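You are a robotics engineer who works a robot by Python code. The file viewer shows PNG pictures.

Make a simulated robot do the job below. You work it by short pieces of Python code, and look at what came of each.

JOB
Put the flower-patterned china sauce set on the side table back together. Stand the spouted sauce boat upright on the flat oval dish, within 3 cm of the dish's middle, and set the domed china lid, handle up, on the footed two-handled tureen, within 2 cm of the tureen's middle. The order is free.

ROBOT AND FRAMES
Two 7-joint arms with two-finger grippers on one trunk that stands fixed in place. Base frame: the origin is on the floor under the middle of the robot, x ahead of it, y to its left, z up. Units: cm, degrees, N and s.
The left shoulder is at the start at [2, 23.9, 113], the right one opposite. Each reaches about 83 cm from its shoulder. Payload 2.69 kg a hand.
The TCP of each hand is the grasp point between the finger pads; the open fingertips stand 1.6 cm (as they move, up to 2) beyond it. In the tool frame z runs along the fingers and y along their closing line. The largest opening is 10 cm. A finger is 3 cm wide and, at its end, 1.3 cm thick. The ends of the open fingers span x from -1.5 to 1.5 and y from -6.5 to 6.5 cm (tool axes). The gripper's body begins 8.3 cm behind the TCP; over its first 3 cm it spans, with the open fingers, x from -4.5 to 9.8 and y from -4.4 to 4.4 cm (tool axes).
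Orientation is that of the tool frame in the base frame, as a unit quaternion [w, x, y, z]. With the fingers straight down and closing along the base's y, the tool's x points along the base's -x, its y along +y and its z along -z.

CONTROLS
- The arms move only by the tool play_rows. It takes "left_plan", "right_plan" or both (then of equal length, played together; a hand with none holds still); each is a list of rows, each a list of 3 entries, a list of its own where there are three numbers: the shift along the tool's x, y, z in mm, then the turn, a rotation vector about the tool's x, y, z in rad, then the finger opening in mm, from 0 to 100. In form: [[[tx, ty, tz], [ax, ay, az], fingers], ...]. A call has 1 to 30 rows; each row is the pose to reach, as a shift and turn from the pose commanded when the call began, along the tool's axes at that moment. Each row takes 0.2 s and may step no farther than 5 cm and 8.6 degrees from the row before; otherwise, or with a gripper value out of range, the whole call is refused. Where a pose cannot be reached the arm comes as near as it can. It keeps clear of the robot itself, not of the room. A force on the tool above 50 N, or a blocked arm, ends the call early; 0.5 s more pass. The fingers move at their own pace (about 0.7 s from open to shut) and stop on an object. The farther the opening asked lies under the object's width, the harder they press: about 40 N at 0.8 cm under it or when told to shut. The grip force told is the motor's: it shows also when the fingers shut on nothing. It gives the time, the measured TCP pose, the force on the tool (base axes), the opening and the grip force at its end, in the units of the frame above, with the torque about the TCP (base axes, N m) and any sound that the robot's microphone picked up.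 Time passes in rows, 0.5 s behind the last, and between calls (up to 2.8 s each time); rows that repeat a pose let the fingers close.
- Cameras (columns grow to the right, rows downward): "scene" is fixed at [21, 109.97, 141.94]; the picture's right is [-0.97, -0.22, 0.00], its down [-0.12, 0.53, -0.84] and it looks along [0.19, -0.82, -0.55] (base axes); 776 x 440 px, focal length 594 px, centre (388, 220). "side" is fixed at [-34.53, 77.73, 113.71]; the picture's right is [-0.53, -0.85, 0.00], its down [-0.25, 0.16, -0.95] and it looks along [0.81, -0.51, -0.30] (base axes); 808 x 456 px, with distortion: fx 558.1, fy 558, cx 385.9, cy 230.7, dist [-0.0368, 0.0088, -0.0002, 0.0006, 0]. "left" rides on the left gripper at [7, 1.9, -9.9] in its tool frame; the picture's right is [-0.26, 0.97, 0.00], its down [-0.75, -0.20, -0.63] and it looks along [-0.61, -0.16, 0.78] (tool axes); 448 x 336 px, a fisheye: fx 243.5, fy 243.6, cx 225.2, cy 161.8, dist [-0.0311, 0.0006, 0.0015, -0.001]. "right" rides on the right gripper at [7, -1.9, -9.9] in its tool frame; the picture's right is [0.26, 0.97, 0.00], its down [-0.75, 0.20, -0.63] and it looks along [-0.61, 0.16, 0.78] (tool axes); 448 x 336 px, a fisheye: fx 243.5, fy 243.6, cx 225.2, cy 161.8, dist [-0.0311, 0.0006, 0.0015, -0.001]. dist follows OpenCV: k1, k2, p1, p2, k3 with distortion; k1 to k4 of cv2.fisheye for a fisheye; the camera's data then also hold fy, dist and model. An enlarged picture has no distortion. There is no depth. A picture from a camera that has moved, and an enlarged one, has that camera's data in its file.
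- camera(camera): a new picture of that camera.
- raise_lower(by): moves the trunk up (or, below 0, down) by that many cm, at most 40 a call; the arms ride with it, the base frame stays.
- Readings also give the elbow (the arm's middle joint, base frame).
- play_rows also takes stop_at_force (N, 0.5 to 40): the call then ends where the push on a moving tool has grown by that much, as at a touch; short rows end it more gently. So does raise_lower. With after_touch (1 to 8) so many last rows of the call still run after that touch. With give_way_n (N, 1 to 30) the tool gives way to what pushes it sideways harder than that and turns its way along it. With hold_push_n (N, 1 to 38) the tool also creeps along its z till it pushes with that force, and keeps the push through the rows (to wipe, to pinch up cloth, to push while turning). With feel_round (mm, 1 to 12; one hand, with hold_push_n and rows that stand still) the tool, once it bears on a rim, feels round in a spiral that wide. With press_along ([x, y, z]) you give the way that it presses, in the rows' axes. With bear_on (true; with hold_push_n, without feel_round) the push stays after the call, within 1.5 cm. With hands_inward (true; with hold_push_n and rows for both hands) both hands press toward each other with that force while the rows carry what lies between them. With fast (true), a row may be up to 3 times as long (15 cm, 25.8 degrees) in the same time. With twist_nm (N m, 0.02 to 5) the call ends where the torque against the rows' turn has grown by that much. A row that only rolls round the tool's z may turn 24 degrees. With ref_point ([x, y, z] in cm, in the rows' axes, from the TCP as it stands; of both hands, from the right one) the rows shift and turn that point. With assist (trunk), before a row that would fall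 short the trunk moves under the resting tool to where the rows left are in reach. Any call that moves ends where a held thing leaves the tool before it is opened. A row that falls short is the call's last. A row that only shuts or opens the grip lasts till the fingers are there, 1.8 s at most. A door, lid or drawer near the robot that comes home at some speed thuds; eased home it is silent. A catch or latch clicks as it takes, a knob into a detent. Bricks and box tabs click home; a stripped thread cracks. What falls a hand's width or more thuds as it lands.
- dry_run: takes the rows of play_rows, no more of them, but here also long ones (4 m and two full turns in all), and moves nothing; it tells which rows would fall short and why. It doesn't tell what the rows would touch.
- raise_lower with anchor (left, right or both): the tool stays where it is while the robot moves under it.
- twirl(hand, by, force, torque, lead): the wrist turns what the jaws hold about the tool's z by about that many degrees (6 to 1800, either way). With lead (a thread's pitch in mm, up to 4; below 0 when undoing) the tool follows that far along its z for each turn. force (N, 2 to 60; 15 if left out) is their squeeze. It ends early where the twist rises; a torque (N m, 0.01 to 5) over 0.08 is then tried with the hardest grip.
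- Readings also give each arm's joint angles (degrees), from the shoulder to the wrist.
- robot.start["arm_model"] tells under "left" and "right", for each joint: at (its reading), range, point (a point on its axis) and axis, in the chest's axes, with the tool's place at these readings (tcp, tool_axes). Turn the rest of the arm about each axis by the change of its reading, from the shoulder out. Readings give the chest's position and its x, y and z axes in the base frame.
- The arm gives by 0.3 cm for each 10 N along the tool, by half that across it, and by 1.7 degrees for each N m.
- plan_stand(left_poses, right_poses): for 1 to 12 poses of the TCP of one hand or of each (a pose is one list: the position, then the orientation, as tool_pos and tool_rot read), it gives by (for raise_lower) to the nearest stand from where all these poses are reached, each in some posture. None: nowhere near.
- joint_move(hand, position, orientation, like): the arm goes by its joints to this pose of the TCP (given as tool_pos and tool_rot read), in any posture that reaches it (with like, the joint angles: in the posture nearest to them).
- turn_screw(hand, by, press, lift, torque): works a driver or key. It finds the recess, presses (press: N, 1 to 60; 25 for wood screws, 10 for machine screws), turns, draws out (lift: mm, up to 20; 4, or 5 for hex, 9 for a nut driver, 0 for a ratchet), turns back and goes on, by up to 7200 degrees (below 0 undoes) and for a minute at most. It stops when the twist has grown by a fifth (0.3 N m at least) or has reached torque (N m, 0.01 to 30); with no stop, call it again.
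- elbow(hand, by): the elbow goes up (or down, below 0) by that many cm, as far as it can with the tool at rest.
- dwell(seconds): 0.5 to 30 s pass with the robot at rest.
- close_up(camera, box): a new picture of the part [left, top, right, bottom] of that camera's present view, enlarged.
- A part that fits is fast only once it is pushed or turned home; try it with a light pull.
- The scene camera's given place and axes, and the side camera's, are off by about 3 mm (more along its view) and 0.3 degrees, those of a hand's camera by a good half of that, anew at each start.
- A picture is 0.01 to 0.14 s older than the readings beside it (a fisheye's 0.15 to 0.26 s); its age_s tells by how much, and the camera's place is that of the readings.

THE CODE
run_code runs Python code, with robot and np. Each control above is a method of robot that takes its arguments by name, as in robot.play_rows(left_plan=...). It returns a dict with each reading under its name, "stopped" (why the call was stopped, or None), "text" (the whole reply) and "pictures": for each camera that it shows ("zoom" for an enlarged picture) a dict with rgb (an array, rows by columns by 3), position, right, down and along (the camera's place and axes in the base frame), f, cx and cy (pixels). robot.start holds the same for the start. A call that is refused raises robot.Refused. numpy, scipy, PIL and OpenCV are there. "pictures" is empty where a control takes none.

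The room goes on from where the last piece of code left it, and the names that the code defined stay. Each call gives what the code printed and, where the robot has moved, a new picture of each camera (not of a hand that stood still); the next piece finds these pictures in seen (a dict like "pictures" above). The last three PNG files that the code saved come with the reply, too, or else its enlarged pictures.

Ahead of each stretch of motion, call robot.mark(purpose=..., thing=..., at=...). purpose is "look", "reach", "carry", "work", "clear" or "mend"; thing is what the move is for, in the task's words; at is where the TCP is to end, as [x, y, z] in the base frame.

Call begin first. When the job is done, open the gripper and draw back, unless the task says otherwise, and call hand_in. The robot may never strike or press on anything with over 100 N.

Request:
begin()

```text
The code runs in /workdir/runs/start0.
clock: 0.0
left_tool_pos: [37.21, 46.11, 108.64]
left_tool_rot: [0.001, -0.001, 1.0, -0.001]
left_contact_force: [-0.2, -0.1, 0.0]
left_torque: [0.02, -0.02, 0.01]
left_opening: 9.98
left_gripper_force: 0.2
left_joint angles: [167.5, 14.0, -29.1, 103.6, -6.1, -58.0, -28.4]
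left_elbow: [11.31, 33.04, 142.38]
right_tool_pos: [42.48, 7.42, 109.06]
right_tool_rot: [0.0, -0.002, 1.0, -0.002]
right_contact_force: [0.5, -0.7, 0.1]
right_torque: [-0.03, 0.02, 0.0]
right_opening: 10.02
right_gripper_force: 0.1
right_joint angles: [116.4, -0.1, 87.1, 76.7, 115.4, 93.1, -103.2]
right_elbow: [30.96, -20.89, 127.29]
trunk travel left (down, up): [-35.7, 33.3]
chest position: [1.93, -0.01, 112.93]
chest axes: [[0.9999, 0.0003, -0.0173], [-0.0003, 1.0, -0.0001], [0.0173, 0.0001, 0.9999]]
at 0 s; pictures: scene, right, left, side
```

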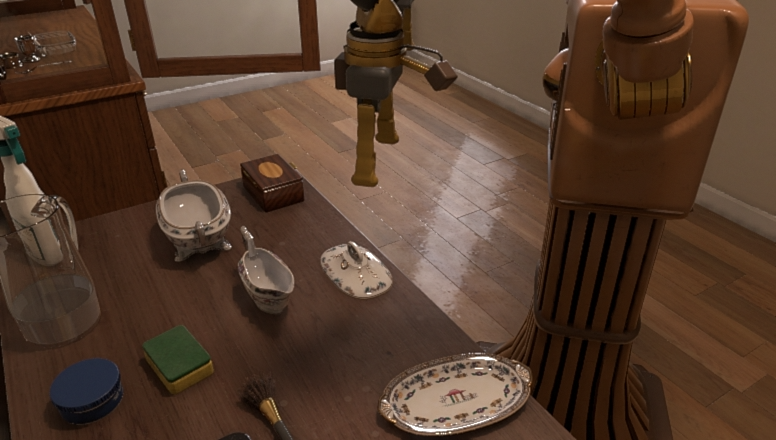

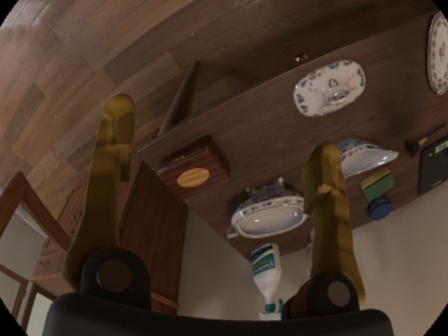

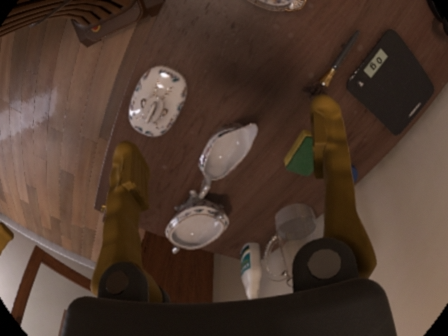

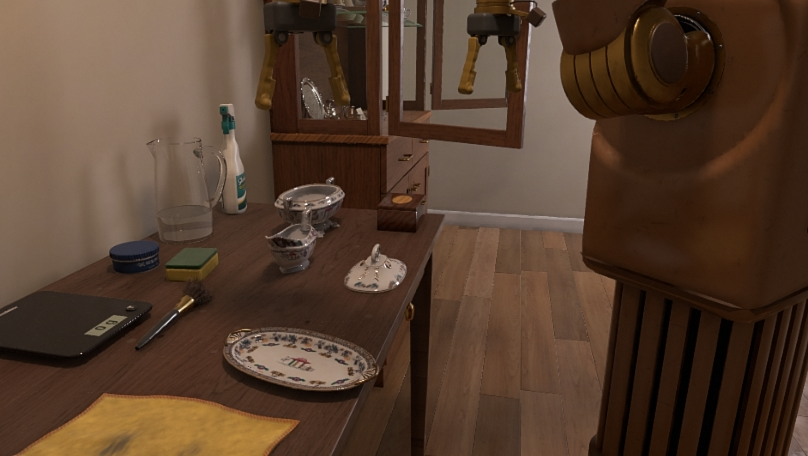

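```python
from PIL import Image
import cv2, json
S=robot.start
print(S.keys())
for k,v in S['pictures'].items():
    print(k,{a:(b if a!='rgb' else b.shape) for a,b in v.items()})
print(S['arm_model'])
Z={}
def cu(name,cam,box):
    r=robot.close_up(camera=cam,box=box)
    p=r['pictures']['zoom']; Z[name]=p
    Image.fromarray(p['rgb']).save(name+'.png')
    print(name,{a:(b if a!='rgb' else b.shape) for a,b in p.items()})
    return p
cu('sc_a','scene',[140,160,320,325])
cu('si_a','side',[250,165,360,285])
cu('l_a','left',[110,50,280,265])
```

```text
dict_keys(['stopped', 'text', 'clock', 'left_tool_pos', 'left_tool_rot', 'left_contact_force', 'left_torque', 'left_opening', 'left_gripper_force', 'left_joint angles', 'left_elbow', 'right_tool_pos', 'right_tool_rot', 'right_contact_force', 'right_torque', 'right_opening', 'right_gripper_force', 'right_joint angles', 'right_elbow', 'trunk travel left (down, up)', 'chest position', 'chest axes', 'pictures', 'arm_model'])
scene {'position': array([ 21.  , 109.97, 141.94]), 'right': array([-0.9749, -0.2228,  0.    ]), 'down': array([-0.1216,  0.532 , -0.838 ]), 'along': array([ 0.1867, -0.8169, -0.5457]), 'f': 593.5, 'cx': 388.0, 'cy': 220.0, 'age_s': 0.1, 'rgb': (440, 776, 3)}
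right {'position': array([ 35.56,   5.63, 118.79]), 'right': array([-2.589e-01,  9.659e-01, -5.000e-04]), 'down': array([0.7507, 0.2015, 0.6292]), 'along': array([ 0.6079,  0.1626, -0.7772]), 'f': 243.5, 'cx': 225.2, 'cy': 161.8, 'fy': 243.6, 'dist': array([-0.0311,  0.0006,  0.0015, -0.001 ]), 'model': 'fisheye', 'age_s': 0.182, 'rgb': (336, 448, 3)}
left {'position': array([ 30.08,  47.85, 118.57]), 'right': array([ 0.2576,  0.9662, -0.0039]), 'down': array([ 0.7513, -0.1978,  0.6296]), 'along': array([ 0.6076, -0.1651, -0.7769]), 'f': 243.5, 'cx': 225.2, 'cy': 161.8, 'fy': 243.6, 'dist': array([-0.0311,  0.0006,  0.0015, -0.001 ]), 'model': 'fisheye', 'age_s': 0.167, 'rgb': (336, 448, 3)}
side {'position': array([-34.53,  77.73, 113.71]), 'right': array([-0.5295, -0.8483,  0.    ]), 'down': array([-0.2521,  0.1574, -0.9548]), 'along': array([ 0.81  , -0.5056, -0.2972]), 'f': 558.1, 'cx': 385.9, 'cy': 230.7, 'fy': 558.0, 'dist': array([-0.0368,  0.0088, -0.0002,  0.0006,  0.    ]), 'model': 'radial', 'age_s': 0.101, 'rgb': (456, 808, 3)}
{'left': {'at': [167.5, 13.99, -29.11, 103.56, -6.05, -58.04, -28.39], 'range': [[-66.0, 170.0], [-23.0, 147.0], [-147.0, 147.0], [2.0, 144.0], [-164.0, 164.0], [-115.0, 115.0], [-172.0, 172.0]], 'point': [[0.05, 16.97, 0.04], [0.05, 23.87, 0.05], [1.92, 26.21, 9.24], [8.75, 33.06, 29.84], [17.16, 37.92, 27.57], [32.62, 46.06, 17.36], [32.81, 46.04, 11.87]], 'axis': [[0.0, -1.0, -0.0001], [-0.9799, 0.0, 0.1995], [-0.1936, -0.2417, -0.9508], [-0.5189, 0.8477, -0.1099], [-0.764, -0.4023, 0.5045], [0.4756, -0.8795, 0.019], [-0.0344, 0.003, 0.9994]], 'slides': [False, False, False, False, False, False, False], 'tcp': [33.33, 46.0, -3.12], 'tool_axes': [[-0.9994, -0.0006, -0.0344], [-0.0005, 1.0, -0.003], [0.0344, -0.003, -0.9994]]}, 'right':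 {'at': [116.45, -0.13, 87.11, 76.71, 115.4, 93.14, -103.16], 'range': [[-66.0, 170.0], [-23.0, 147.0], [-147.0, 147.0], [2.0, 144.0], [-164.0, 164.0], [-115.0, 115.0], [-172.0, 172.0]], 'point': [[0.05, -16.99, 0.04], [0.05, -23.89, 0.04], [8.63, -23.87, 4.5], [28.72, -20.86, 14.76], [33.4, -12.27, 16.7], [37.95, 7.41, 17.95], [38.14, 7.4, 12.45]], 'axis': [[0.0, -1.0, -0.0001], [0.4608, 0.0001, -0.8875], [0.8875, 0.0023, 0.4608], [-0.4603, 0.0504, 0.8863], [0.2246, 0.9725, 0.0613], [-0.9733, 0.2269, -0.0344], [0.035, -0.0014, -0.9994]], 'slides': [False, False, False, False, False, False, False], 'tcp': [38.67, 7.38, -2.54], 'tool_axes': [[-0.9994, -0.0008, -0.035], [-0.0007, 1.0, -0.0014], [0.035, -0.0014, -0.9994]]}}
sc_a {'position': array([ 21.  , 109.97, 141.94]), 'right': array([-0.9749, -0.2228,  0.    ]), 'down': array([-0.1216,  0.532 , -0.838 ]), 'along': array([ 0.1867, -0.8169, -0.5457]), 'f': 1582.8, 'cx': 809.3, 'cy': 160.0, 'age_s': 0.1, 'rgb': (440, 776, 3)}
si_a {'position': array([-34.53,  77.73, 113.71]), 'right': array([-0.5295, -0.8483,  0.    ]), 'down': array([-0.2521,  0.1574, -0.9548]), 'along': array([ 0.81  , -0.5056, -0.2972]), 'f': 2110.3, 'cx': 710.7, 'cy': 249.2, 'age_s': 0.101, 'rgb': (455, 808, 3)}
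l_a {'position': array([ 30.08,  47.85, 118.57]), 'right': array([ 0.2576,  0.9662, -0.0039]), 'down': array([ 0.7513, -0.1978,  0.6296]), 'along': array([ 0.6076, -0.1651, -0.7769]), 'f': 426.7, 'cx': 291.5, 'cy': 234.4, 'age_s': 0.167, 'rgb': (448, 448, 3)}
at 0 s; pictures: sc_a.png, si_a.png, l_a.png
```

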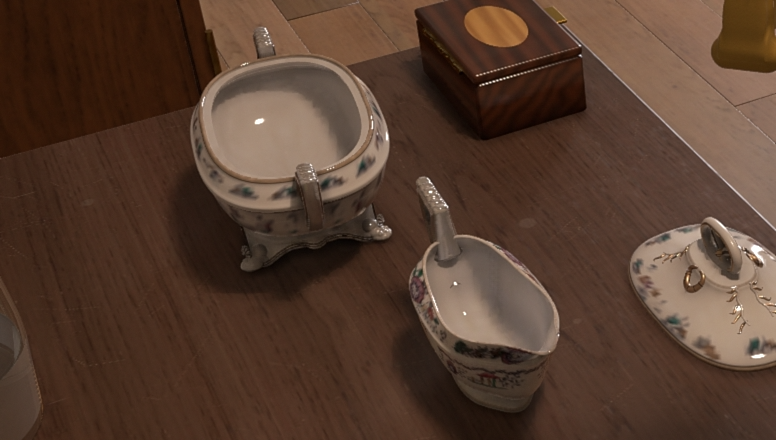

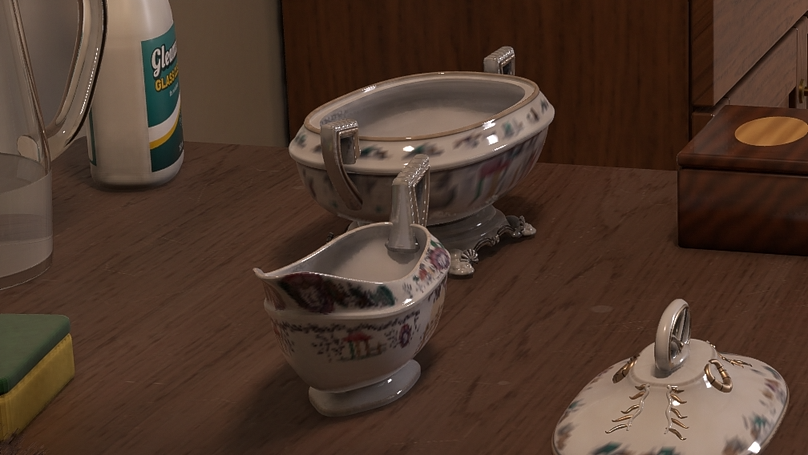

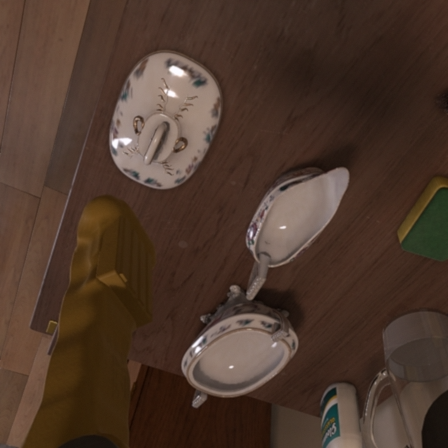

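```python
cu('sc_lid','scene',[310,232,405,305])
cu('si_lid','side',[335,232,420,300])
cu('r_a','right',[220,50,410,250])
```

```text
sc_lid {'position': array([ 21.  , 109.97, 141.94]), 'right': array([-0.9749, -0.2228,  0.    ]), 'down': array([-0.1216,  0.532 , -0.838 ]), 'along': array([ 0.1867, -0.8169, -0.5457]), 'f': 3577.5, 'cx': 571.8, 'cy': -72.3, 'age_s': 0.1, 'rgb': (440, 776, 3)}
si_lid {'position': array([-34.53,  77.73, 113.71]), 'right': array([-0.5295, -0.8483,  0.    ]), 'down': array([-0.2521,  0.1574, -0.9548]), 'along': array([ 0.81  , -0.5056, -0.2972]), 'f': 3732.3, 'cx': 460.3, 'cy': -8.8, 'age_s': 0.101, 'rgb': (455, 808, 3)}
r_a {'position': array([ 35.56,   5.63, 118.79]), 'right': array([-2.589e-01,  9.659e-01, -5.000e-04]), 'down': array([0.7507, 0.2015, 0.6292]), 'along': array([ 0.6079,  0.1626, -0.7772]), 'f': 384.5, 'cx': 16.8, 'cy': 255.6, 'age_s': 0.182, 'rgb': (448, 448, 3)}
at 0 s; pictures: sc_lid.png, si_lid.png, r_a.png
```

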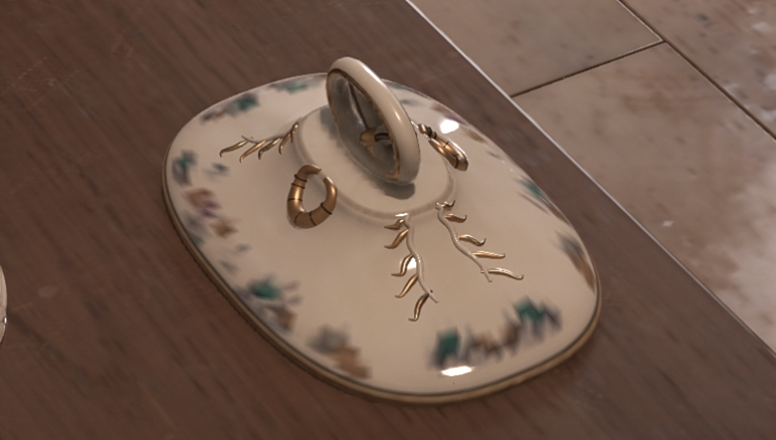

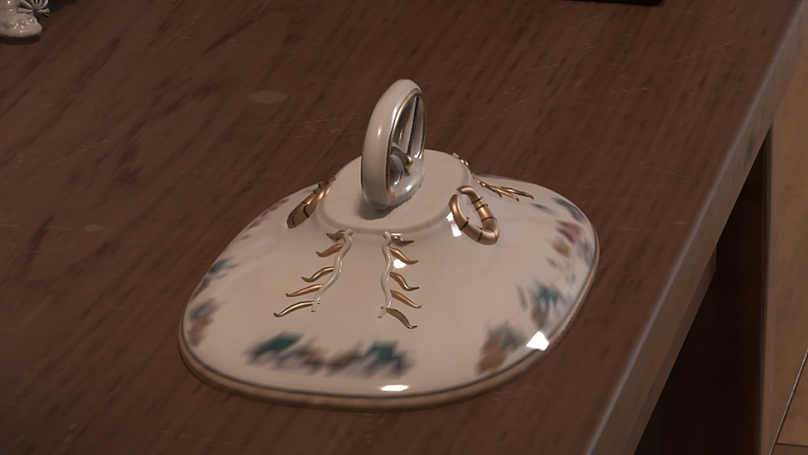

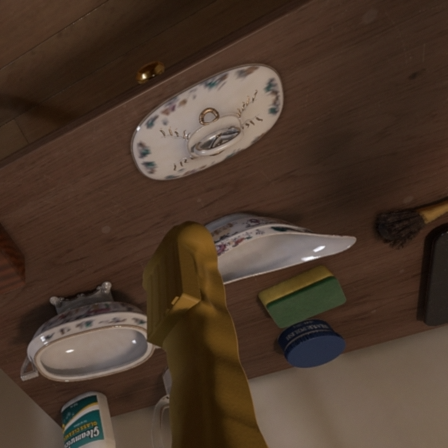

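```python
cu('sc_dish','scene',[370,340,540,440])
cu('si_dish','side',[215,315,390,400])
cu('sc_boat','scene',[220,222,315,320])
```

```text
sc_dish {'position': array([ 21.  , 109.97, 141.94]), 'right': array([-0.9749, -0.2228,  0.    ]), 'down': array([-0.1216,  0.532 , -0.838 ]), 'along': array([ 0.1867, -0.8169, -0.5457]), 'f': 2611.6, 'cx': 93.2, 'cy': -528.0, 'age_s': 0.1, 'rgb': (440, 776, 3)}
si_dish {'position': array([-34.53,  77.73, 113.71]), 'right': array([-0.5295, -0.8483,  0.    ]), 'down': array([-0.2521,  0.1574, -0.9548]), 'along': array([ 0.81  , -0.5056, -0.2972]), 'f': 2558.2, 'cx': 789.0, 'cy': -356.7, 'age_s': 0.101, 'rgb': (455, 808, 3)}
sc_boat {'position': array([ 21.  , 109.97, 141.94]), 'right': array([-0.9749, -0.2228,  0.    ]), 'down': array([-0.1216,  0.532 , -0.838 ]), 'along': array([ 0.1867, -0.8169, -0.5457]), 'f': 2664.9, 'cx': 929.0, 'cy': -9.0, 'age_s': 0.1, 'rgb': (440, 776, 3)}
at 0 s; pictures: sc_dish.png, si_dish.png, sc_boat.png
```

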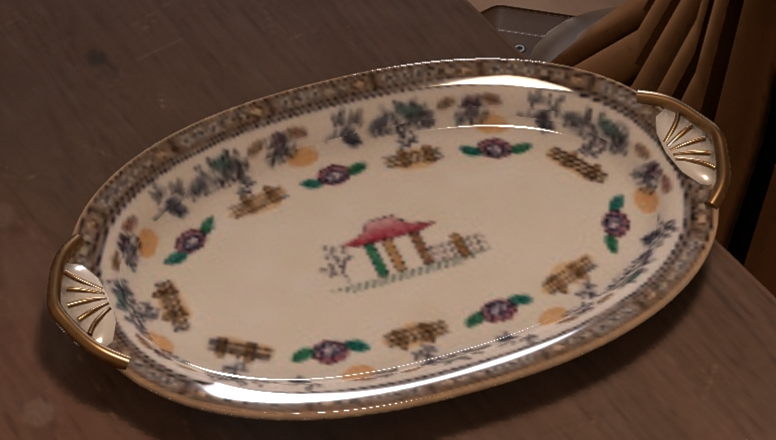

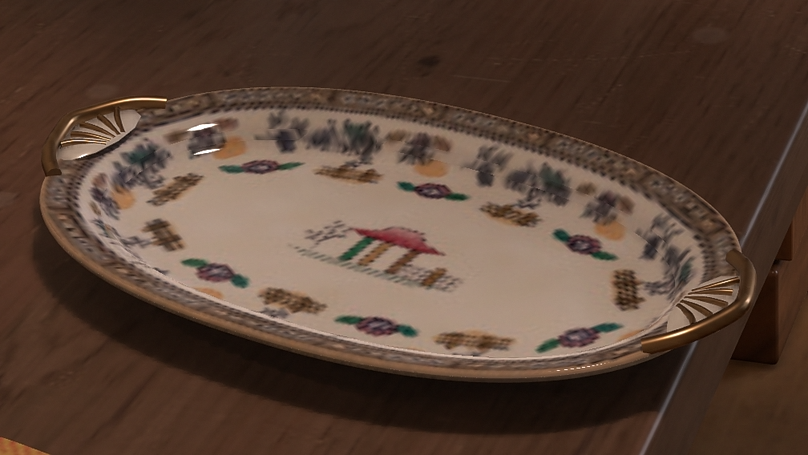

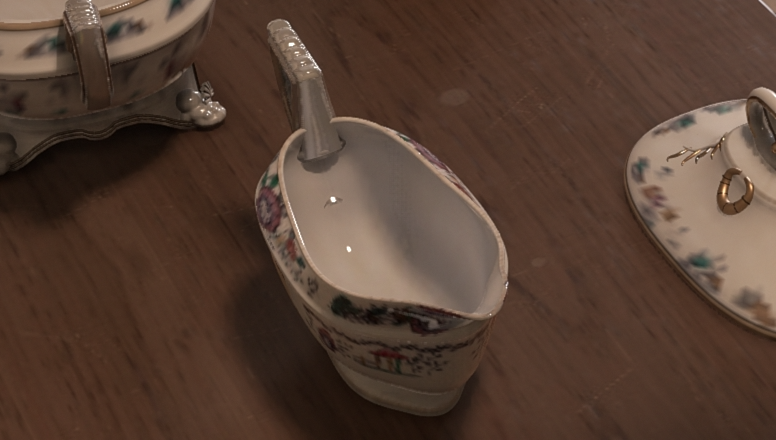

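```python
cu('sc_tur','scene',[148,165,243,268])
cu('si_tur','side',[265,170,355,245])
cu('si_boat','side',[255,203,335,279])
```

```text
sc_tur {'position': array([ 21.  , 109.97, 141.94]), 'right': array([-0.9749, -0.2228,  0.    ]), 'down': array([-0.1216,  0.532 , -0.838 ]), 'along': array([ 0.1867, -0.8169, -0.5457]), 'f': 2535.5, 'cx': 1210.3, 'cy': 235.0, 'age_s': 0.1, 'rgb': (440, 776, 3)}
si_tur {'position': array([-34.53,  77.73, 113.71]), 'right': array([-0.5295, -0.8483,  0.    ]), 'down': array([-0.2521,  0.1574, -0.9548]), 'along': array([ 0.81  , -0.5056, -0.2972]), 'f': 3377.8, 'cx': 864.2, 'cy': 368.2, 'age_s': 0.101, 'rgb': (455, 808, 3)}
si_boat {'position': array([-34.53,  77.73, 113.71]), 'right': array([-0.5295, -0.8483,  0.    ]), 'down': array([-0.2521,  0.1574, -0.9548]), 'along': array([ 0.81  , -0.5056, -0.2972]), 'f': 3332.1, 'cx': 947.9, 'cy': 165.9, 'age_s': 0.101, 'rgb': (455, 808, 3)}
at 0 s; pictures: sc_tur.png, si_tur.png, si_boat.png
```

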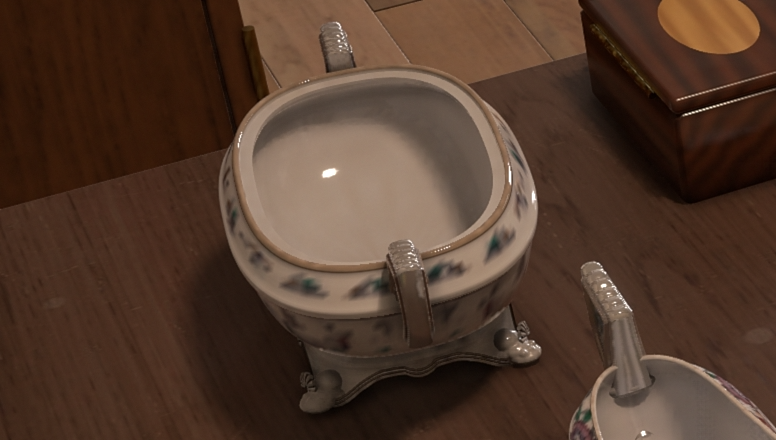

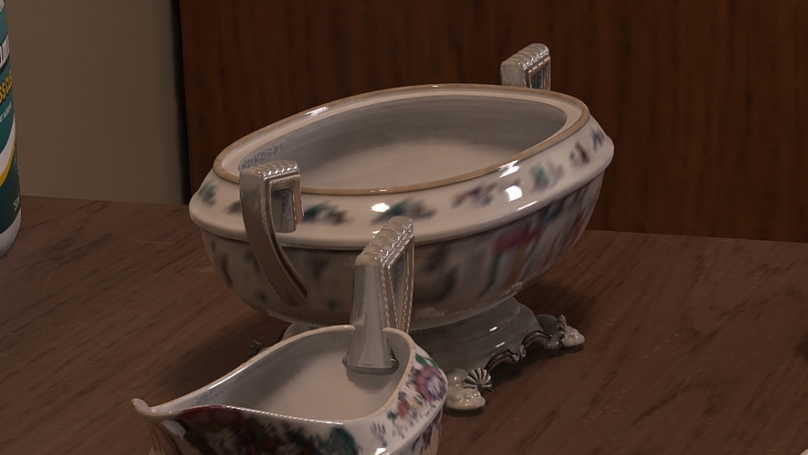

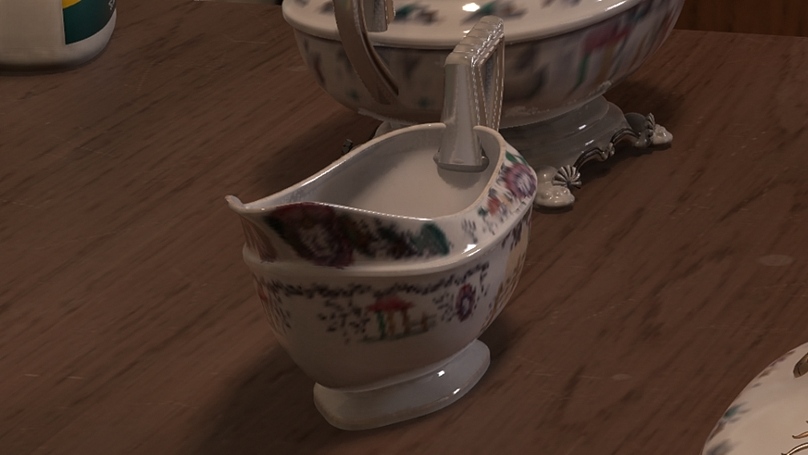

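```python
np.set_printoptions(precision=2,suppress=True,linewidth=150)
def ray(p,u,v):
    f=p['f']; fy=p.get('fy',f)
    if p.get('dist') is not None:
        K=np.array([[f,0,p['cx']],[0,fy,p['cy']],[0,0,1.]])
        pt=np.array([[[u,v]]],float)
        if p['model']=='fisheye': x,y=cv2.fisheye.undistortPoints(pt,K,np.array(p['dist']))[0,0]
        else: x,y=cv2.undistortPoints(pt,K,np.array(p['dist']))[0,0]
    else: x=(u-p['cx'])/f; y=(v-p['cy'])/fy
    d=np.array(p['right'])*x+np.array(p['down'])*y+np.array(p['along'])
    return np.array(p['position'],float),d/np.linalg.norm(d)
def proj(p,X):
    X=np.atleast_2d(X)-p['position']
    c=np.stack([X@p['right'],X@p['down'],X@p['along']],1)
    f=p['f']; fy=p.get('fy',f)
    if p.get('dist') is not None:
        K=np.array([[f,0,p['cx']],[0,fy,p['cy']],[0,0,1.]])
        if p['model']=='fisheye': return cv2.fisheye.projectPoints(c[None],np.zeros(3),np.zeros(3),K,np.array(p['dist']))[0][0]
        return cv2.projectPoints(c,np.zeros(3),np.zeros(3),K,np.array(p['dist']))[0][:,0]
    return np.stack([p['cx']+f*c[:,0]/c[:,2],p['cy']+fy*c[:,1]/c[:,2]],1)
def tri(*obs):
    A=np.zeros((3,3));b=np.zeros(3);rs=[]
    for n,u,v in obs:
        o,d=ray(Z[n],u,v);M=np.eye(3)-np.outer(d,d);A+=M;b+=M@o;rs.append((o,M))
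    X=np.linalg.solve(A,b)
    return X,np.array([np.linalg.norm(M@(X-o)) for o,M in rs])
def onz(n,u,v,z):
    o,d=ray(Z[n],u,v);return o+d*(z-o[2])/d[2]
for k,v in S['pictures'].items(): Z[k+'0']=v
print('table spot',tri(('sc_boat',453,97),('si_lid',266,97),('si_boat',776,260)))
print('lid top',tri(('sc_lid',359,65),('si_lid',398,85)))
print('lid top',tri(('sc_lid',359,65),('si_lid',398,85),('l_a',154,146),('r_a',216,150)))
print('lid hub',tri(('sc_lid',372,135),('si_lid',398,158)))
print('lid twig1',tri(('sc_lid',412,320),('si_lid',275,315)))
print('lid twig2',tri(('sc_lid',523,277),('si_lid',417,327)))
print('spout',tri(('sc_boat',490,316),('si_boat',231,199)))
print('spout',tri(('sc_boat',490,316),('si_boat',231,199),('l_a',346,169),('r_a',355,240)))
print('boat handle top end',tri(('sc_boat',278,23),('si_boat',493,19)))
print('boat handle top front',tri(('sc_boat',308,76),('si_boat',458,60)))
print('boat handle base',tri(('sc_boat',322,160),('si_boat',459,168)))
print('tur handle far',tri(('sc_tur',332,24),('si_tur',538,45)))
print('tur handle near',tri(('sc_tur',401,243),('si_tur',287,162)))
print('dish roof',tri(('sc_dish',388,219),('si_dish',402,229)))
print('dish green',tri(('sc_dish',383,276),('si_dish',343,260)))
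print('dish hL a',tri(('sc_dish',78,236),('si_dish',165,102)))
print('dish hL b',tri(('sc_dish',129,363),('si_dish',53,171)))
print('dish hR a',tri(('sc_dish',639,95),('si_dish',733,254)))
print('dish hR b',tri(('sc_dish',716,205),('si_dish',644,346)))
```

```text
table spot (array([61.12, 24.97, 76.47]), array([0.29, 0.16, 0.13]))
lid top (array([45.75, 29.4 , 82.18]), array([0.26, 0.26]))
lid top (array([45.65, 29.52, 81.92]), array([0.55, 0.11, 0.81, 0.42]))
lid hub (array([45.29, 29.78, 80.2 ]), array([0.11, 0.11]))
lid twig1 (array([42.78, 34.91, 77.77]), array([0.18, 0.18]))
lid twig2 (array([40.21, 32.26, 77.74]), array([0.15, 0.15]))
spout (array([49.75, 48.21, 85.78]), array([0.16, 0.16]))
spout (array([50.15, 47.66, 85.36]), array([0.18, 0.5 , 0.26, 0.15]))
boat handle top end (array([63.61, 34.02, 85.85]), array([0.21, 0.21]))
boat handle top front (array([61.49, 36.24, 85.27]), array([0.2, 0.2]))
boat handle base (array([61.29, 36.5 , 81.67]), array([0.15, 0.15]))
tur handle far (array([82.9 , 19.37, 86.62]), array([0.27, 0.27]))
tur handle near (array([71.37, 34.78, 86.26]), array([0.22, 0.22]))
dish roof (array([24.42, 53.44, 77.31]), array([0.18, 0.18]))
dish green (array([24.31, 55.29, 76.92]), array([0.12, 0.12]))
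dish hL a (array([33.6 , 56.98, 78.15]), array([0.19, 0.19]))
dish hL b (array([31.09, 61.14, 78.17]), array([0.11, 0.11]))
dish hR a (array([17.06, 47.19, 78.22]), array([0.12, 0.12]))
dish hR b (array([14.48, 51.31, 78.22]), array([0.11, 0.11]))
at 0 s; pictures: none, as the robot has not moved
```

```python
cu('l_lid','left',[120,62,196,140])
cu('l_boat','left',[180,115,270,205])
cu('l_tur','left',[158,182,238,262])
```

```text
l_lid {'position': array([ 30.08,  47.85, 118.57]), 'right': array([ 0.26,  0.97, -0.  ]), 'down': array([ 0.75, -0.2 ,  0.63]), 'along': array([ 0.61, -0.17, -0.78]), 'f': 1171.5, 'cx': 586.9, 'cy': 553.6, 'age_s': 0.167, 'rgb': (448, 448, 3)}
l_boat {'position': array([ 30.08,  47.85, 118.57]), 'right': array([ 0.26,  0.97, -0.  ]), 'down': array([ 0.75, -0.2 ,  0.63]), 'along': array([ 0.61, -0.17, -0.78]), 'f': 1181.7, 'cx': 224.8, 'cy': 233.2, 'age_s': 0.167, 'rgb': (448, 448, 3)}
l_tur {'position': array([ 30.08,  47.85, 118.57]), 'right': array([ 0.26,  0.97, -0.  ]), 'down': array([ 0.75, -0.2 ,  0.63]), 'along': array([ 0.61, -0.17, -0.78]), 'f': 1211.4, 'cx': 373.6, 'cy': -101.0, 'age_s': 0.167, 'rgb': (448, 448, 3)}
at 0 s; pictures: l_lid.png, l_boat.png, l_tur.png
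```

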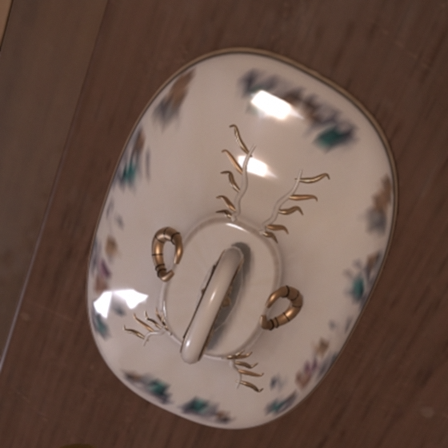

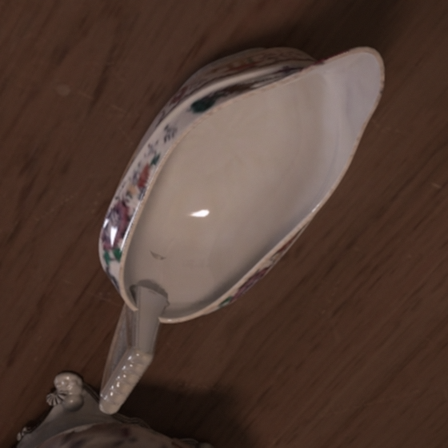

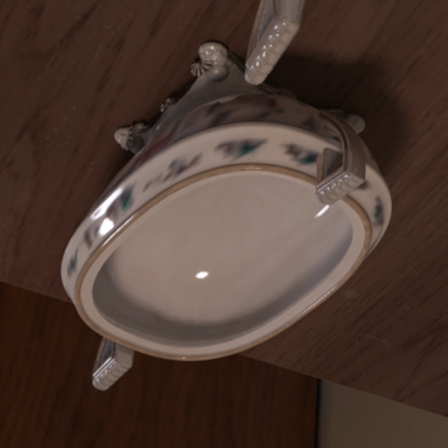

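```python
cu('r_lid','right',[288,48,372,128])
cu('r_boat','right',[330,120,406,196])
cu('r_tur','right',[222,165,312,255])
```

```text
r_lid {'position': array([ 35.56,   5.63, 118.79]), 'right': array([-0.26,  0.97, -0.  ]), 'down': array([0.75, 0.2 , 0.63]), 'along': array([ 0.61,  0.16, -0.78]), 'f': 876.8, 'cx': -233.8, 'cy': 550.7, 'age_s': 0.182, 'rgb': (448, 448, 3)}
r_boat {'position': array([ 35.56,   5.63, 118.79]), 'right': array([-0.26,  0.97, -0.  ]), 'down': array([0.75, 0.2 , 0.63]), 'along': array([ 0.61,  0.16, -0.78]), 'f': 905.9, 'cx': -419.0, 'cy': 242.4, 'age_s': 0.182, 'rgb': (448, 448, 3)}
r_tur {'position': array([ 35.56,   5.63, 118.79]), 'right': array([-0.26,  0.97, -0.  ]), 'down': array([0.75, 0.2 , 0.63]), 'along': array([ 0.61,  0.16, -0.78]), 'f': 1084.6, 'cx': 15.8, 'cy': -14.4, 'age_s': 0.182, 'rgb': (448, 448, 3)}
at 0 s; pictures: r_lid.png, r_boat.png, r_tur.png
```

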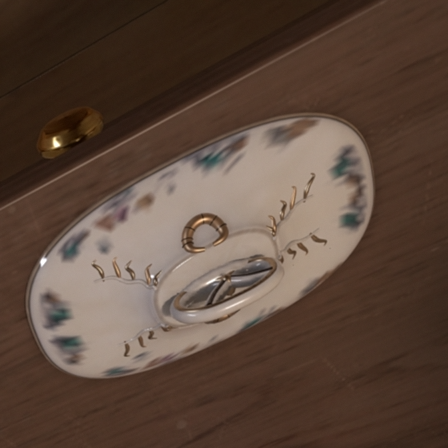

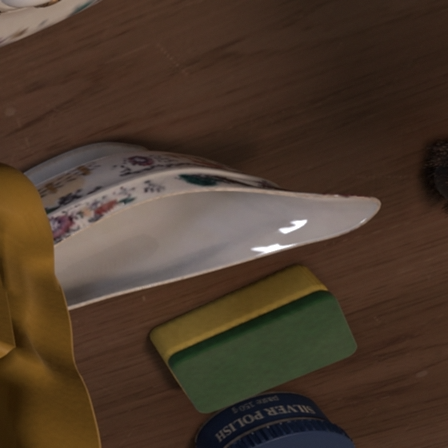

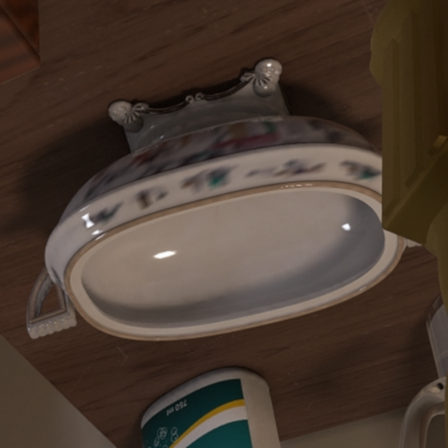

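```python
from scipy.optimize import least_squares
from scipy.spatial.transform import Rotation as R
import copy
Z0=copy.deepcopy(Z)
def camof(n):
    if n.startswith('sc'): return 0
    if n.startswith('si'): return 1
    if n.startswith('l'): return 2
    return 3
PT={
'spot':[('sc_boat',453,97),('si_lid',266,97)],
'twig1':[('sc_lid',411,320),('si_lid',275,315),('l_lid',329,178),('r_lid',326,245)],
'twig2':[('sc_lid',523,277),('si_lid',417,327),('l_lid',230,125),('r_lid',312,173)],
'twig3':[('sc_lid',220,154),('l_lid',262,389),('r_lid',126,357)],
'twig4':[('si_lid',533,197),('l_lid',124,327),('r_lid',93,262)],
'spout':[('sc_boat',490,316),('si_boat',229,198),('l_boat',374,51),('r_boat',379,204)],
'bh_end':[('sc_boat',277,22),('si_boat',493,18),('l_boat',106,410),('l_tur',252,81)],
'th_far':[('sc_tur',331,24),('si_tur',539,45),('l_tur',99,387),('r_tur',31,335)],
'th_near':[('sc_tur',401,243),('si_tur',287,162),('l_tur',324,200)],
'roof':[('sc_dish',388,219),('si_dish',402,229)],
'dLa':[('sc_dish',78,236),('si_dish',165,102)],
'dLb':[('sc_dish',129,363),('si_dish',53,171)],
'dRa':[('sc_dish',639,95),('si_dish',733,254)],
'dRb':[('sc_dish',716,205),('si_dish',644,346)],
'fl1':[('sc_dish',333,175),('si_dish',432,191)],
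'fl2':[('sc_dish',329,352),('si_dish',214,273)],
'fl3':[('sc_dish',498,311),('si_dish',378,326)],
'fl4':[('sc_dish',497,148),('si_dish',584,245)],
}
names=list(PT)
def adj(p,c):
    q=dict(p);Rm=R.from_rotvec(np.radians(c[3:])).as_matrix()
    q['position']=p['position']+c[:3]
    for a in('right','down','along'):q[a]=Rm@p[a]
    return q
sig=np.array([[.3]*3+[.25]*3]*2+[[.17]*3+[.17]*3]*2)
def res(x):
    C=x[:24].reshape(4,6);P=x[24:].reshape(-1,3);r=list((C/sig).ravel())
    for i,k in enumerate(names):
        for n,u,v in PT[k]:
            r+=list((proj(adj(Z0[n],C[camof(n)]),P[i])[0]-[u,v])/2.0)
    return np.array(r)
x0=np.r_[np.zeros(24),np.concatenate([tri(*PT[k])[0] for k in names])]
sol=least_squares(res,x0)
C=sol.x[:24].reshape(4,6);print(C, np.sqrt(np.mean(sol.fun[24:]**2)))
P={k:sol.x[24:].reshape(-1,3)[i] for i,k in enumerate(names)}
for k in P:print(k,P[k])
for n in Z0: Z[n]=adj(Z0[n],C[camof(n)])
def fit_se(obs,x0,fixz=None):
    def r(x):
        cx,cy,z,th,a,b,e=x;out=[]
        for n,pts in obs.items():
            for u,v in pts:
                X=onz(n,u,v,z)[:2]-[cx,cy]
                c,s=np.cos(np.radians(th)),np.sin(np.radians(th))
                p,q=X@[c,s],X@[-s,c]
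                k=(abs(p/a)**e+abs(q/b)**e)**(1/e)
                out.append(np.linalg.norm(X)*(1-1/k))
        return out
    s=least_squares(r,x0);return s.x,np.sqrt(np.mean(s.fun**2))
lid_obs={'l_lid':[(240,48),(300,67),(360,104),(392,160),(396,220),(375,290),(335,360),(290,410),(240,429),(180,416),(125,385),(92,330),(87,280),(105,200),(135,130),(180,72)],
'r_lid':[(320,114),(362,135),(375,190),(355,250),(280,312),(200,355),(100,378),(45,355),(26,305),(45,250),(100,203),(180,160),(260,123)],
'sc_lid':[(163,180),(190,250),(250,325),(330,382),(420,404),(500,390),(570,355),(601,300)],
'si_lid':[(179,335),(200,378),(280,404),(380,411),(470,397),(550,350),(595,275)]}
lidfit=fit_se(lid_obs,[45.5,29.6,76.5,130,7,5,2.6]);print(lidfit)
tur_obs={'sc_tur':[(232,160),(243,122),(280,91),(340,71),(400,65),(450,76),(490,110),(512,170),(503,212),(460,246),(360,271),(300,266),(255,230),(238,195)],
'l_tur':[(75,295),(90,255),(130,216),(180,183),(240,166),(290,171),(371,225),(360,265),(320,305),(260,344),(190,360),(130,347),(90,322)],
'r_tur':[(64,280),(80,247),(130,221),(200,198),(280,184),(340,183),(375,197),(400,258),(360,292),(280,320),(200,336),(130,338),(85,318)],
'si_tur':[(213,168),(240,141),(300,113),(380,90),(450,83),(560,93),(589,113),(560,143),(480,172),(400,191),(330,194)]}
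turfit=fit_se(tur_obs,[77,27,84.5,130,7,5,2.6]);print(turfit)
```

```text
[[ 0.17 -0.   -0.04  0.21  0.2   0.17]
 [ 0.3  -0.27 -0.62 -0.14 -0.02  0.02]
 [-0.14  0.28  0.26  0.06  0.03  0.02]
 [-0.01 -0.2  -0.05  0.    0.09 -0.07]] 0.6302544133674
spot [61.49 24.74 75.89]
twig1 [43.04 34.79 77.24]
twig2 [40.42 32.16 77.22]
twig3 [50.65 28.67 77.29]
twig4 [46.61 24.61 77.27]
spout [50.26 47.82 85.  ]
bh_end [64.09 33.79 85.23]
th_far [83.55 19.04 85.92]
th_near [71.86 34.56 85.59]
roof [24.56 53.27 76.78]
dLa [33.8  56.8  77.56]
dLb [31.26 60.95 77.58]
dRa [17.18 47.05 77.75]
dRb [14.58 51.17 77.76]
fl1 [26.56 51.51 76.44]
fl2 [25.64 58.33 76.4 ]
fl3 [20.83 55.65 76.44]
fl4 [21.5  49.25 76.53]
(array([ 45.53,  29.8 ,  76.12, 134.99,   8.16,   5.16,   2.56]), np.float64(0.10591242873201098))
(array([ 77.04,  27.78,  84.65, 127.41,   8.6 ,   5.57,   2.53]), np.float64(0.12774343704361582))
at 0 s; pictures: none, as the robot has not moved
```

```python
def big(n,box,s=3,out=None,pts=None):
    im=Z[n]['rgb'][box[1]:box[3],box[0]:box[2]]
    im=np.clip(255*(im/255.)**0.7,0,255).astype(np.uint8)
    im=cv2.resize(im,None,fx=s,fy=s,interpolation=cv2.INTER_CUBIC)
    for u in range((box[0]//20+1)*20,box[2],20):
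        x=int((u-box[0]+.5)*s);cv2.line(im,(x,0),(x,8),(0,255,255));cv2.putText(im,str(u),(x-12,20),0,.35,(0,255,255))
    for v in range((box[1]//20+1)*20,box[3],20):
        y=int((v-box[1]+.5)*s);cv2.line(im,(0,y),(8,y),(0,255,255));cv2.putText(im,str(v),(10,y+4),0,.35,(0,255,255))
    if pts is not None:
        for X,col in pts:
            for u,v in proj(Z[n],X): cv2.circle(im,(int((u-box[0]+.5)*s),int((v-box[1]+.5)*s)),1,col,-1)
    if out: Image.fromarray(im).save(out)
    return im
def se(cx,cy,z,th,a,b,e,N=90):
    t=np.linspace(0,2*np.pi,N,endpoint=False)
    k=(abs(np.cos(t)/a)**e+abs(np.sin(t)/b)**e)**(-1/e)
    t2=t+np.radians(th)
    return np.stack([cx+k*np.cos(t2),cy+k*np.sin(t2),np.full(N,z)],1)
def onplane(n,u,v,c,nrm):
    o,d=ray(Z[n],u,v);return o+d*((np.array(c)-o)@nrm)/(d@nrm)
def ax(th): 
    t=np.radians(th);return np.array([np.cos(t),np.sin(t),0]),np.array([-np.sin(t),np.cos(t),0])
# ring
lc=np.array([45.53,29.8,0]);la,ln=ax(135)
for n,pts in {'sc_lid':[(405,180),(410,150),(400,115),(380,85),(355,65),(338,68),(331,90)],'si_lid':[(378,205),(372,170),(376,130),(388,100),(403,84),(417,95),(420,130)],'r_lid':[(275,268),(268,288),(240,305),(210,316),(185,317),(173,305)]}.items():
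    for u,v in pts:
        X=onplane(n,u,v,lc,ln);print(n,round((X-lc)@la,2),round(X[2],2))
plat=fit_se({'l_lid':[(230,222),(265,240),(279,280),(265,318),(245,345),(215,355),(175,335),(167,305),(180,255),(200,228)],'sc_lid':[(302,125),(310,160),(345,195),(390,213),(430,203),(448,175),(435,150)],'si_lid':[(325,200),(345,224),(400,228),(445,210),(463,180),(445,153),(350,163)],'r_lid':[(160,300),(172,270),(210,247),(250,234),(275,248)]},[45.5,29.8,79,135,2.6,1.8,2.5]);print('plat',plat)
ridge=fit_se({'si_boat':[(243,255),(262,270),(320,277),(380,277),(440,267),(490,244),(525,210),(537,183)],'l_boat':[(99,245),(108,205),(135,160),(165,122),(200,94),(250,74),(300,62)],'sc_boat':[(255,205),(268,250),(295,290),(330,322),(380,339),(430,342)],'r_boat':[(60,208),(120,183),(180,170),(230,175)]},[56.3,41.6,81,135,6.5,3.7,2.5]);print('ridge',ridge)
for u,v in [(314,395),(322,418),(350,430),(400,423),(450,402),(480,380),(490,355)]:print(onz('si_boat',u,v,76.1))
for u,v in [(335,370),(360,397),(400,411),(435,416),(458,402)]:print(onz('sc_boat',u,v,76.1))
```

```text
sc_lid 1.9 79.29
sc_lid 2.24 80.59
sc_lid 1.71 81.5
sc_lid 0.57 81.85
sc_lid -0.91 81.65
sc_lid -1.98 80.89
sc_lid -2.49 79.79
si_lid 1.38 78.91
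si_lid 1.99 80.09
si_lid 1.56 81.04
si_lid 0.27 81.44
si_lid -1.37 81.34
si_lid -2.94 80.51
si_lid -3.28 79.39
r_lid 2.15 80.15
r_lid 1.32 81.4
r_lid 0.01 81.7
r_lid -1.21 81.49
r_lid -2.02 80.68
r_lid -2.06 79.28
plat (array([ 45.5 ,  29.79,  78.9 , 135.62,   2.8 ,   1.71,   2.78]), np.float64(0.11517135563870454))
ridge (array([ 57.59,  40.31,  81.38, 135.41,   6.63,   3.94,   2.14]), np.float64(0.1875006038185497))
[57.17 43.3  76.1 ]
[55.23 43.81 76.1 ]
[53.87 43.47 76.1 ]
[53.62 41.98 76.1 ]
[54.43 39.99 76.1 ]
[55.68 38.43 76.1 ]
[57.55 37.24 76.1 ]
[59.19 42.28 76.1 ]
[57.7  43.45 76.1 ]
[55.99 43.82 76.1 ]
[54.66 43.78 76.1 ]
[54.12 42.88 76.1 ]
at 0 s; pictures: none, as the robot has not moved
```

```python
ba,bn=ax(134.6)
b0=(P['spout']+P['bh_end'])/2;b0[2]=0;print(b0)
for z in (81.0,81.4,81.8):
  print('z',z)
  for n,pts in {'si_boat':[(243,255),(262,270),(320,277),(380,277),(440,267),(490,244),(525,210),(537,183)],'l_boat':[(99,245),(108,205),(135,160),(165,122),(200,94),(250,74),(300,62)],'sc_boat':[(255,205),(268,250),(295,290),(330,322),(380,339),(430,342)],'r_boat':[(60,208),(120,183),(180,170),(230,175)]}.items():
    print(n,[ (round(float((onz(n,u,v,z)-b0)@ba),1),round(float((onz(n,u,v,z)-b0)@bn),1)) for u,v in pts])
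pts=[(se(*ridge[0]),(0,255,0)),(se(56.9,41.0,76.1,134.6,3.9,2.5,2.6),(255,0,0))]
a=big('l_boat',[60,20,420,420],2,pts=pts);b=big('sc_boat',[200,20,560,420],2,pts=pts);c=big('si_boat',[200,50,560,450],2,pts=pts)
Image.fromarray(np.hstack([a,b,c])).save('o.png')
```

```text
[57.17 40.81  0.  ]
z 81.0
si_boat [(3.2, -3.1), (4.4, -2.0), (4.5, -0.1), (4.1, 1.7), (2.9, 3.0), (0.5, 3.7), (-2.9, 3.6), (-5.7, 2.9)]
l_boat [(-5.3, 3.0), (-3.2, 3.6), (-0.7, 3.7), (1.5, 3.6), (3.2, 3.0), (4.9, 1.9), (6.3, 0.5)]
sc_boat [(-5.0, -3.2), (-2.2, -3.7), (0.4, -3.7), (2.7, -3.2), (4.5, -2.1), (5.6, -0.7)]
r_boat [(-2.3, 3.4), (0.7, 3.6), (3.4, 2.9), (5.6, 1.3)]
z 81.4
si_boat [(4.3, -2.6), (5.4, -1.5), (5.6, 0.4), (5.2, 2.1), (3.9, 3.5), (1.6, 4.1), (-1.8, 4.0), (-4.5, 3.4)]
l_boat [(-5.0, 3.1), (-2.9, 3.7), (-0.4, 3.8), (1.7, 3.7), (3.5, 3.2), (5.1, 2.0), (6.5, 0.7)]
sc_boat [(-4.5, -3.3), (-1.7, -3.8), (0.9, -3.8), (3.2, -3.4), (5.0, -2.2), (6.0, -0.8)]
r_boat [(-2.4, 3.8), (0.5, 4.0), (3.3, 3.3), (5.4, 1.8)]
z 81.8
si_boat [(5.4, -2.1), (6.5, -0.9), (6.7, 0.9), (6.3, 2.6), (5.0, 3.9), (2.7, 4.6), (-0.6, 4.4), (-3.3, 3.8)]
l_boat [(-4.7, 3.2), (-2.7, 3.8), (-0.2, 3.9), (1.9, 3.8), (3.7, 3.3), (5.3, 2.1), (6.7, 0.8)]
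sc_boat [(-4.0, -3.4), (-1.2, -3.9), (1.4, -3.9), (3.7, -3.5), (5.4, -2.4), (6.5, -1.0)]
r_boat [(-2.5, 4.2), (0.4, 4.3), (3.1, 3.7), (5.2, 2.2)]
at 0 s; pictures: none, as the robot has not moved
```

View /workdir/runs/start0/o.png

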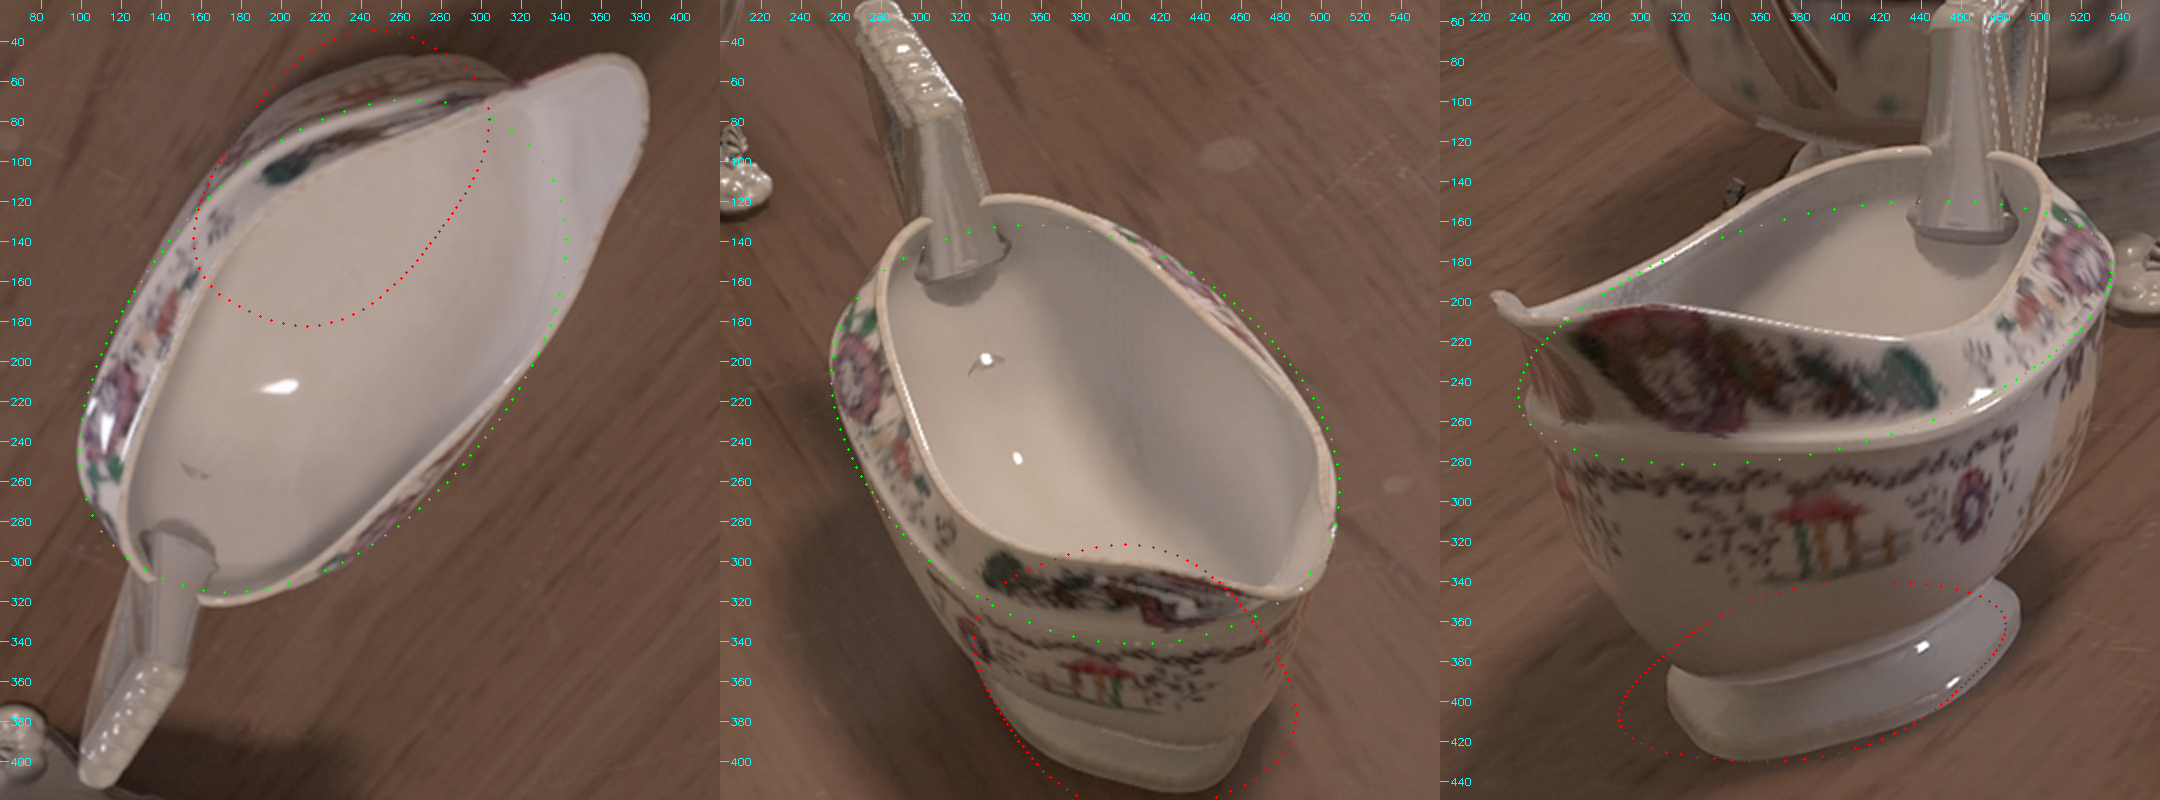

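```python
AM=S['arm_model']['left']
q0=np.array(AM['at']);rng=np.array(AM['range']);Pp=np.array(AM['point']);Aa=np.array(AM['axis'])
def fk(q,dz=0,rd=S):
    Rm=np.eye(3);t=np.zeros(3);el=None
    for i in range(7):
        Ri=R.from_rotvec(Aa[i]*np.radians(q[i]-q0[i])).as_matrix()
        t=t+Rm@(Pp[i]-Ri@Pp[i]);Rm=Rm@Ri
        if i==3: el=Rm@Pp[3]+t
    Cc=np.array(rd['chest axes']).T;cp=np.array(rd['chest position'])+[0,0,dz]
    return cp+Cc@(Rm@np.array(AM['tcp'])+t),Cc@Rm@np.array(AM['tool_axes']).T,cp+Cc@el
print(fk(q0))
def Rdown(xaz): # fingers down, tool x at azimuth xaz
    x=ax(xaz)[0];z=np.array([0,0,-1.]);return np.stack([x,np.cross(z,x),z],1)
def Rtilt(az,t,up=True):
    h=ax(az)[0];t=np.radians(t);z=h*np.sin(t)+[0,0,-np.cos(t)];x=h*np.cos(t)+[0,0,np.sin(t)]
    if not up:x=-x
    return np.stack([x,np.cross(z,x),z],1)
def quat(M): q=R.from_matrix(M).as_quat();return [q[3],q[0],q[1],q[2]]
def mat(q): return R.from_quat([q[1],q[2],q[3],q[0]]).as_matrix()
def ik(p,M,qs,dz=0,w=0.002):
    def r(q):
        a,b,_=fk(q,dz);return np.r_[a-p,20*R.from_matrix(b@M.T).as_rotvec(),w*(q-qs)]
    s=least_squares(r,np.clip(qs,rng[:,0]+.1,rng[:,1]-.1),bounds=(rng[:,0],rng[:,1]));return s.x,np.linalg.norm(s.fun[:6])
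for az,ts in ((37.4,(0,40,50,55,60,65,70)),(-52.6,(60,75))):
  for up in (True,False):
    for t in ts:
        M=Rtilt(az,t,up)
        r=robot.plan_stand(left_poses=[[77.05,27.75,89.5]+quat(M)])
        print(az,up,t,r['text'][:150].replace('\n',' | '))
for xa in (134.6,-45.4):
    print(robot.plan_stand(left_poses=[[57.3,40.7,81]+quat(Rdown(xa))])['text'])
```

```text
(array([ 35.19,  46.  , 109.23]), array([[-1.  , -0.  ,  0.02],
       [-0.  ,  1.  , -0.  ],
       [-0.02, -0.  , -1.  ]]), array([ 11.19,  33.06, 142.61]))
37.4 True 0 by: None
37.4 True 40 by: None
37.4 True 50 by: None
37.4 True 55 by: None
37.4 True 60 by: None
37.4 True 65 by: None
37.4 True 70 by: None
37.4 False 0 by: None
37.4 False 40 by: None
37.4 False 50 by: None
37.4 False 55 by: None
37.4 False 60 by: None
37.4 False 65 by: None
37.4 False 70 by: None
-52.6 True 60 by: None
-52.6 True 75 by: None
-52.6 False 60 by: None
-52.6 False 75 by: None
by: -10.0
by: -10.0
at 0 s; pictures: scene, side
```

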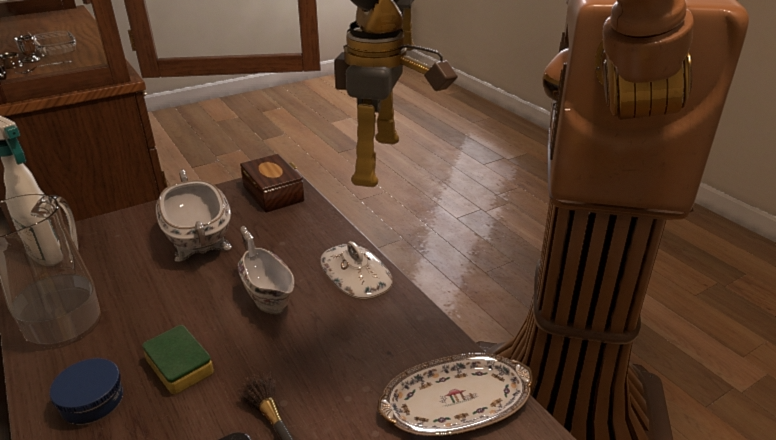

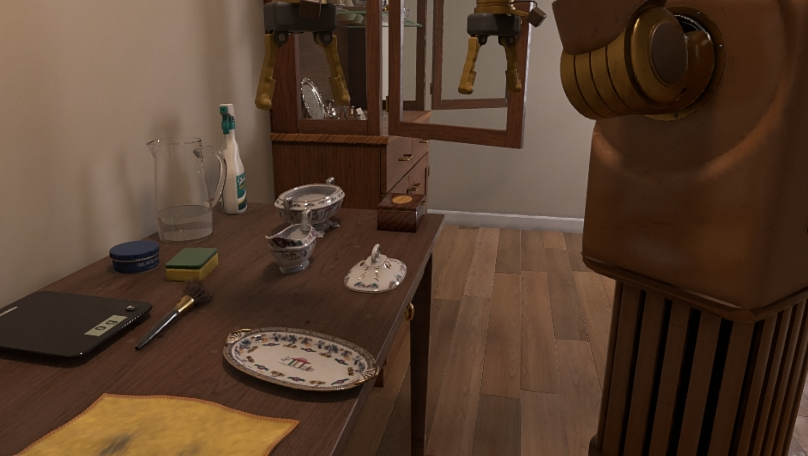

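```python
def ps(p,M):
    r=robot.plan_stand(left_poses=[list(map(float,p))+list(map(float,quat(M)))]);return r['by']
def maxx(M,y=27.75,z=89.5):
    lo,hi=55,90;by=None
    if ps([lo,y,z],M) is None: return None
    for i in range(7):
        m=(lo+hi)/2;b=ps([m,y,z],M)
        if b is None:hi=m
        else:lo=m;by=b
    return lo,by
import time
for az,t,up in [(37.4,0,True),(37.4,45,True),(37.4,60,True),(37.4,75,True),(37.4,90,True),(0,45,True),(0,60,True),(0,90,True),(-52.6,75,True)]:
    t0=time.time();print(az,t,up,maxx(Rtilt(az,t,up)),round(time.time()-t0,1))
```

```text
37.4 0 True (60.7421875, 0.0) 0.9
37.4 45 True (72.2265625, -10.0) 0.9
37.4 60 True (74.6875, -10.0) 1.0
37.4 75 True (76.0546875, -20.0) 0.9
37.4 90 True (76.6015625, -20.0) 0.9
0 45 True (75.5078125, -10.0) 0.9
0 60 True (78.515625, -10.0) 1.0
0 90 True (81.25, -20.0) 0.9
-52.6 75 True (69.765625, -20.0) 0.9
at 0 s; pictures: scene, side
```

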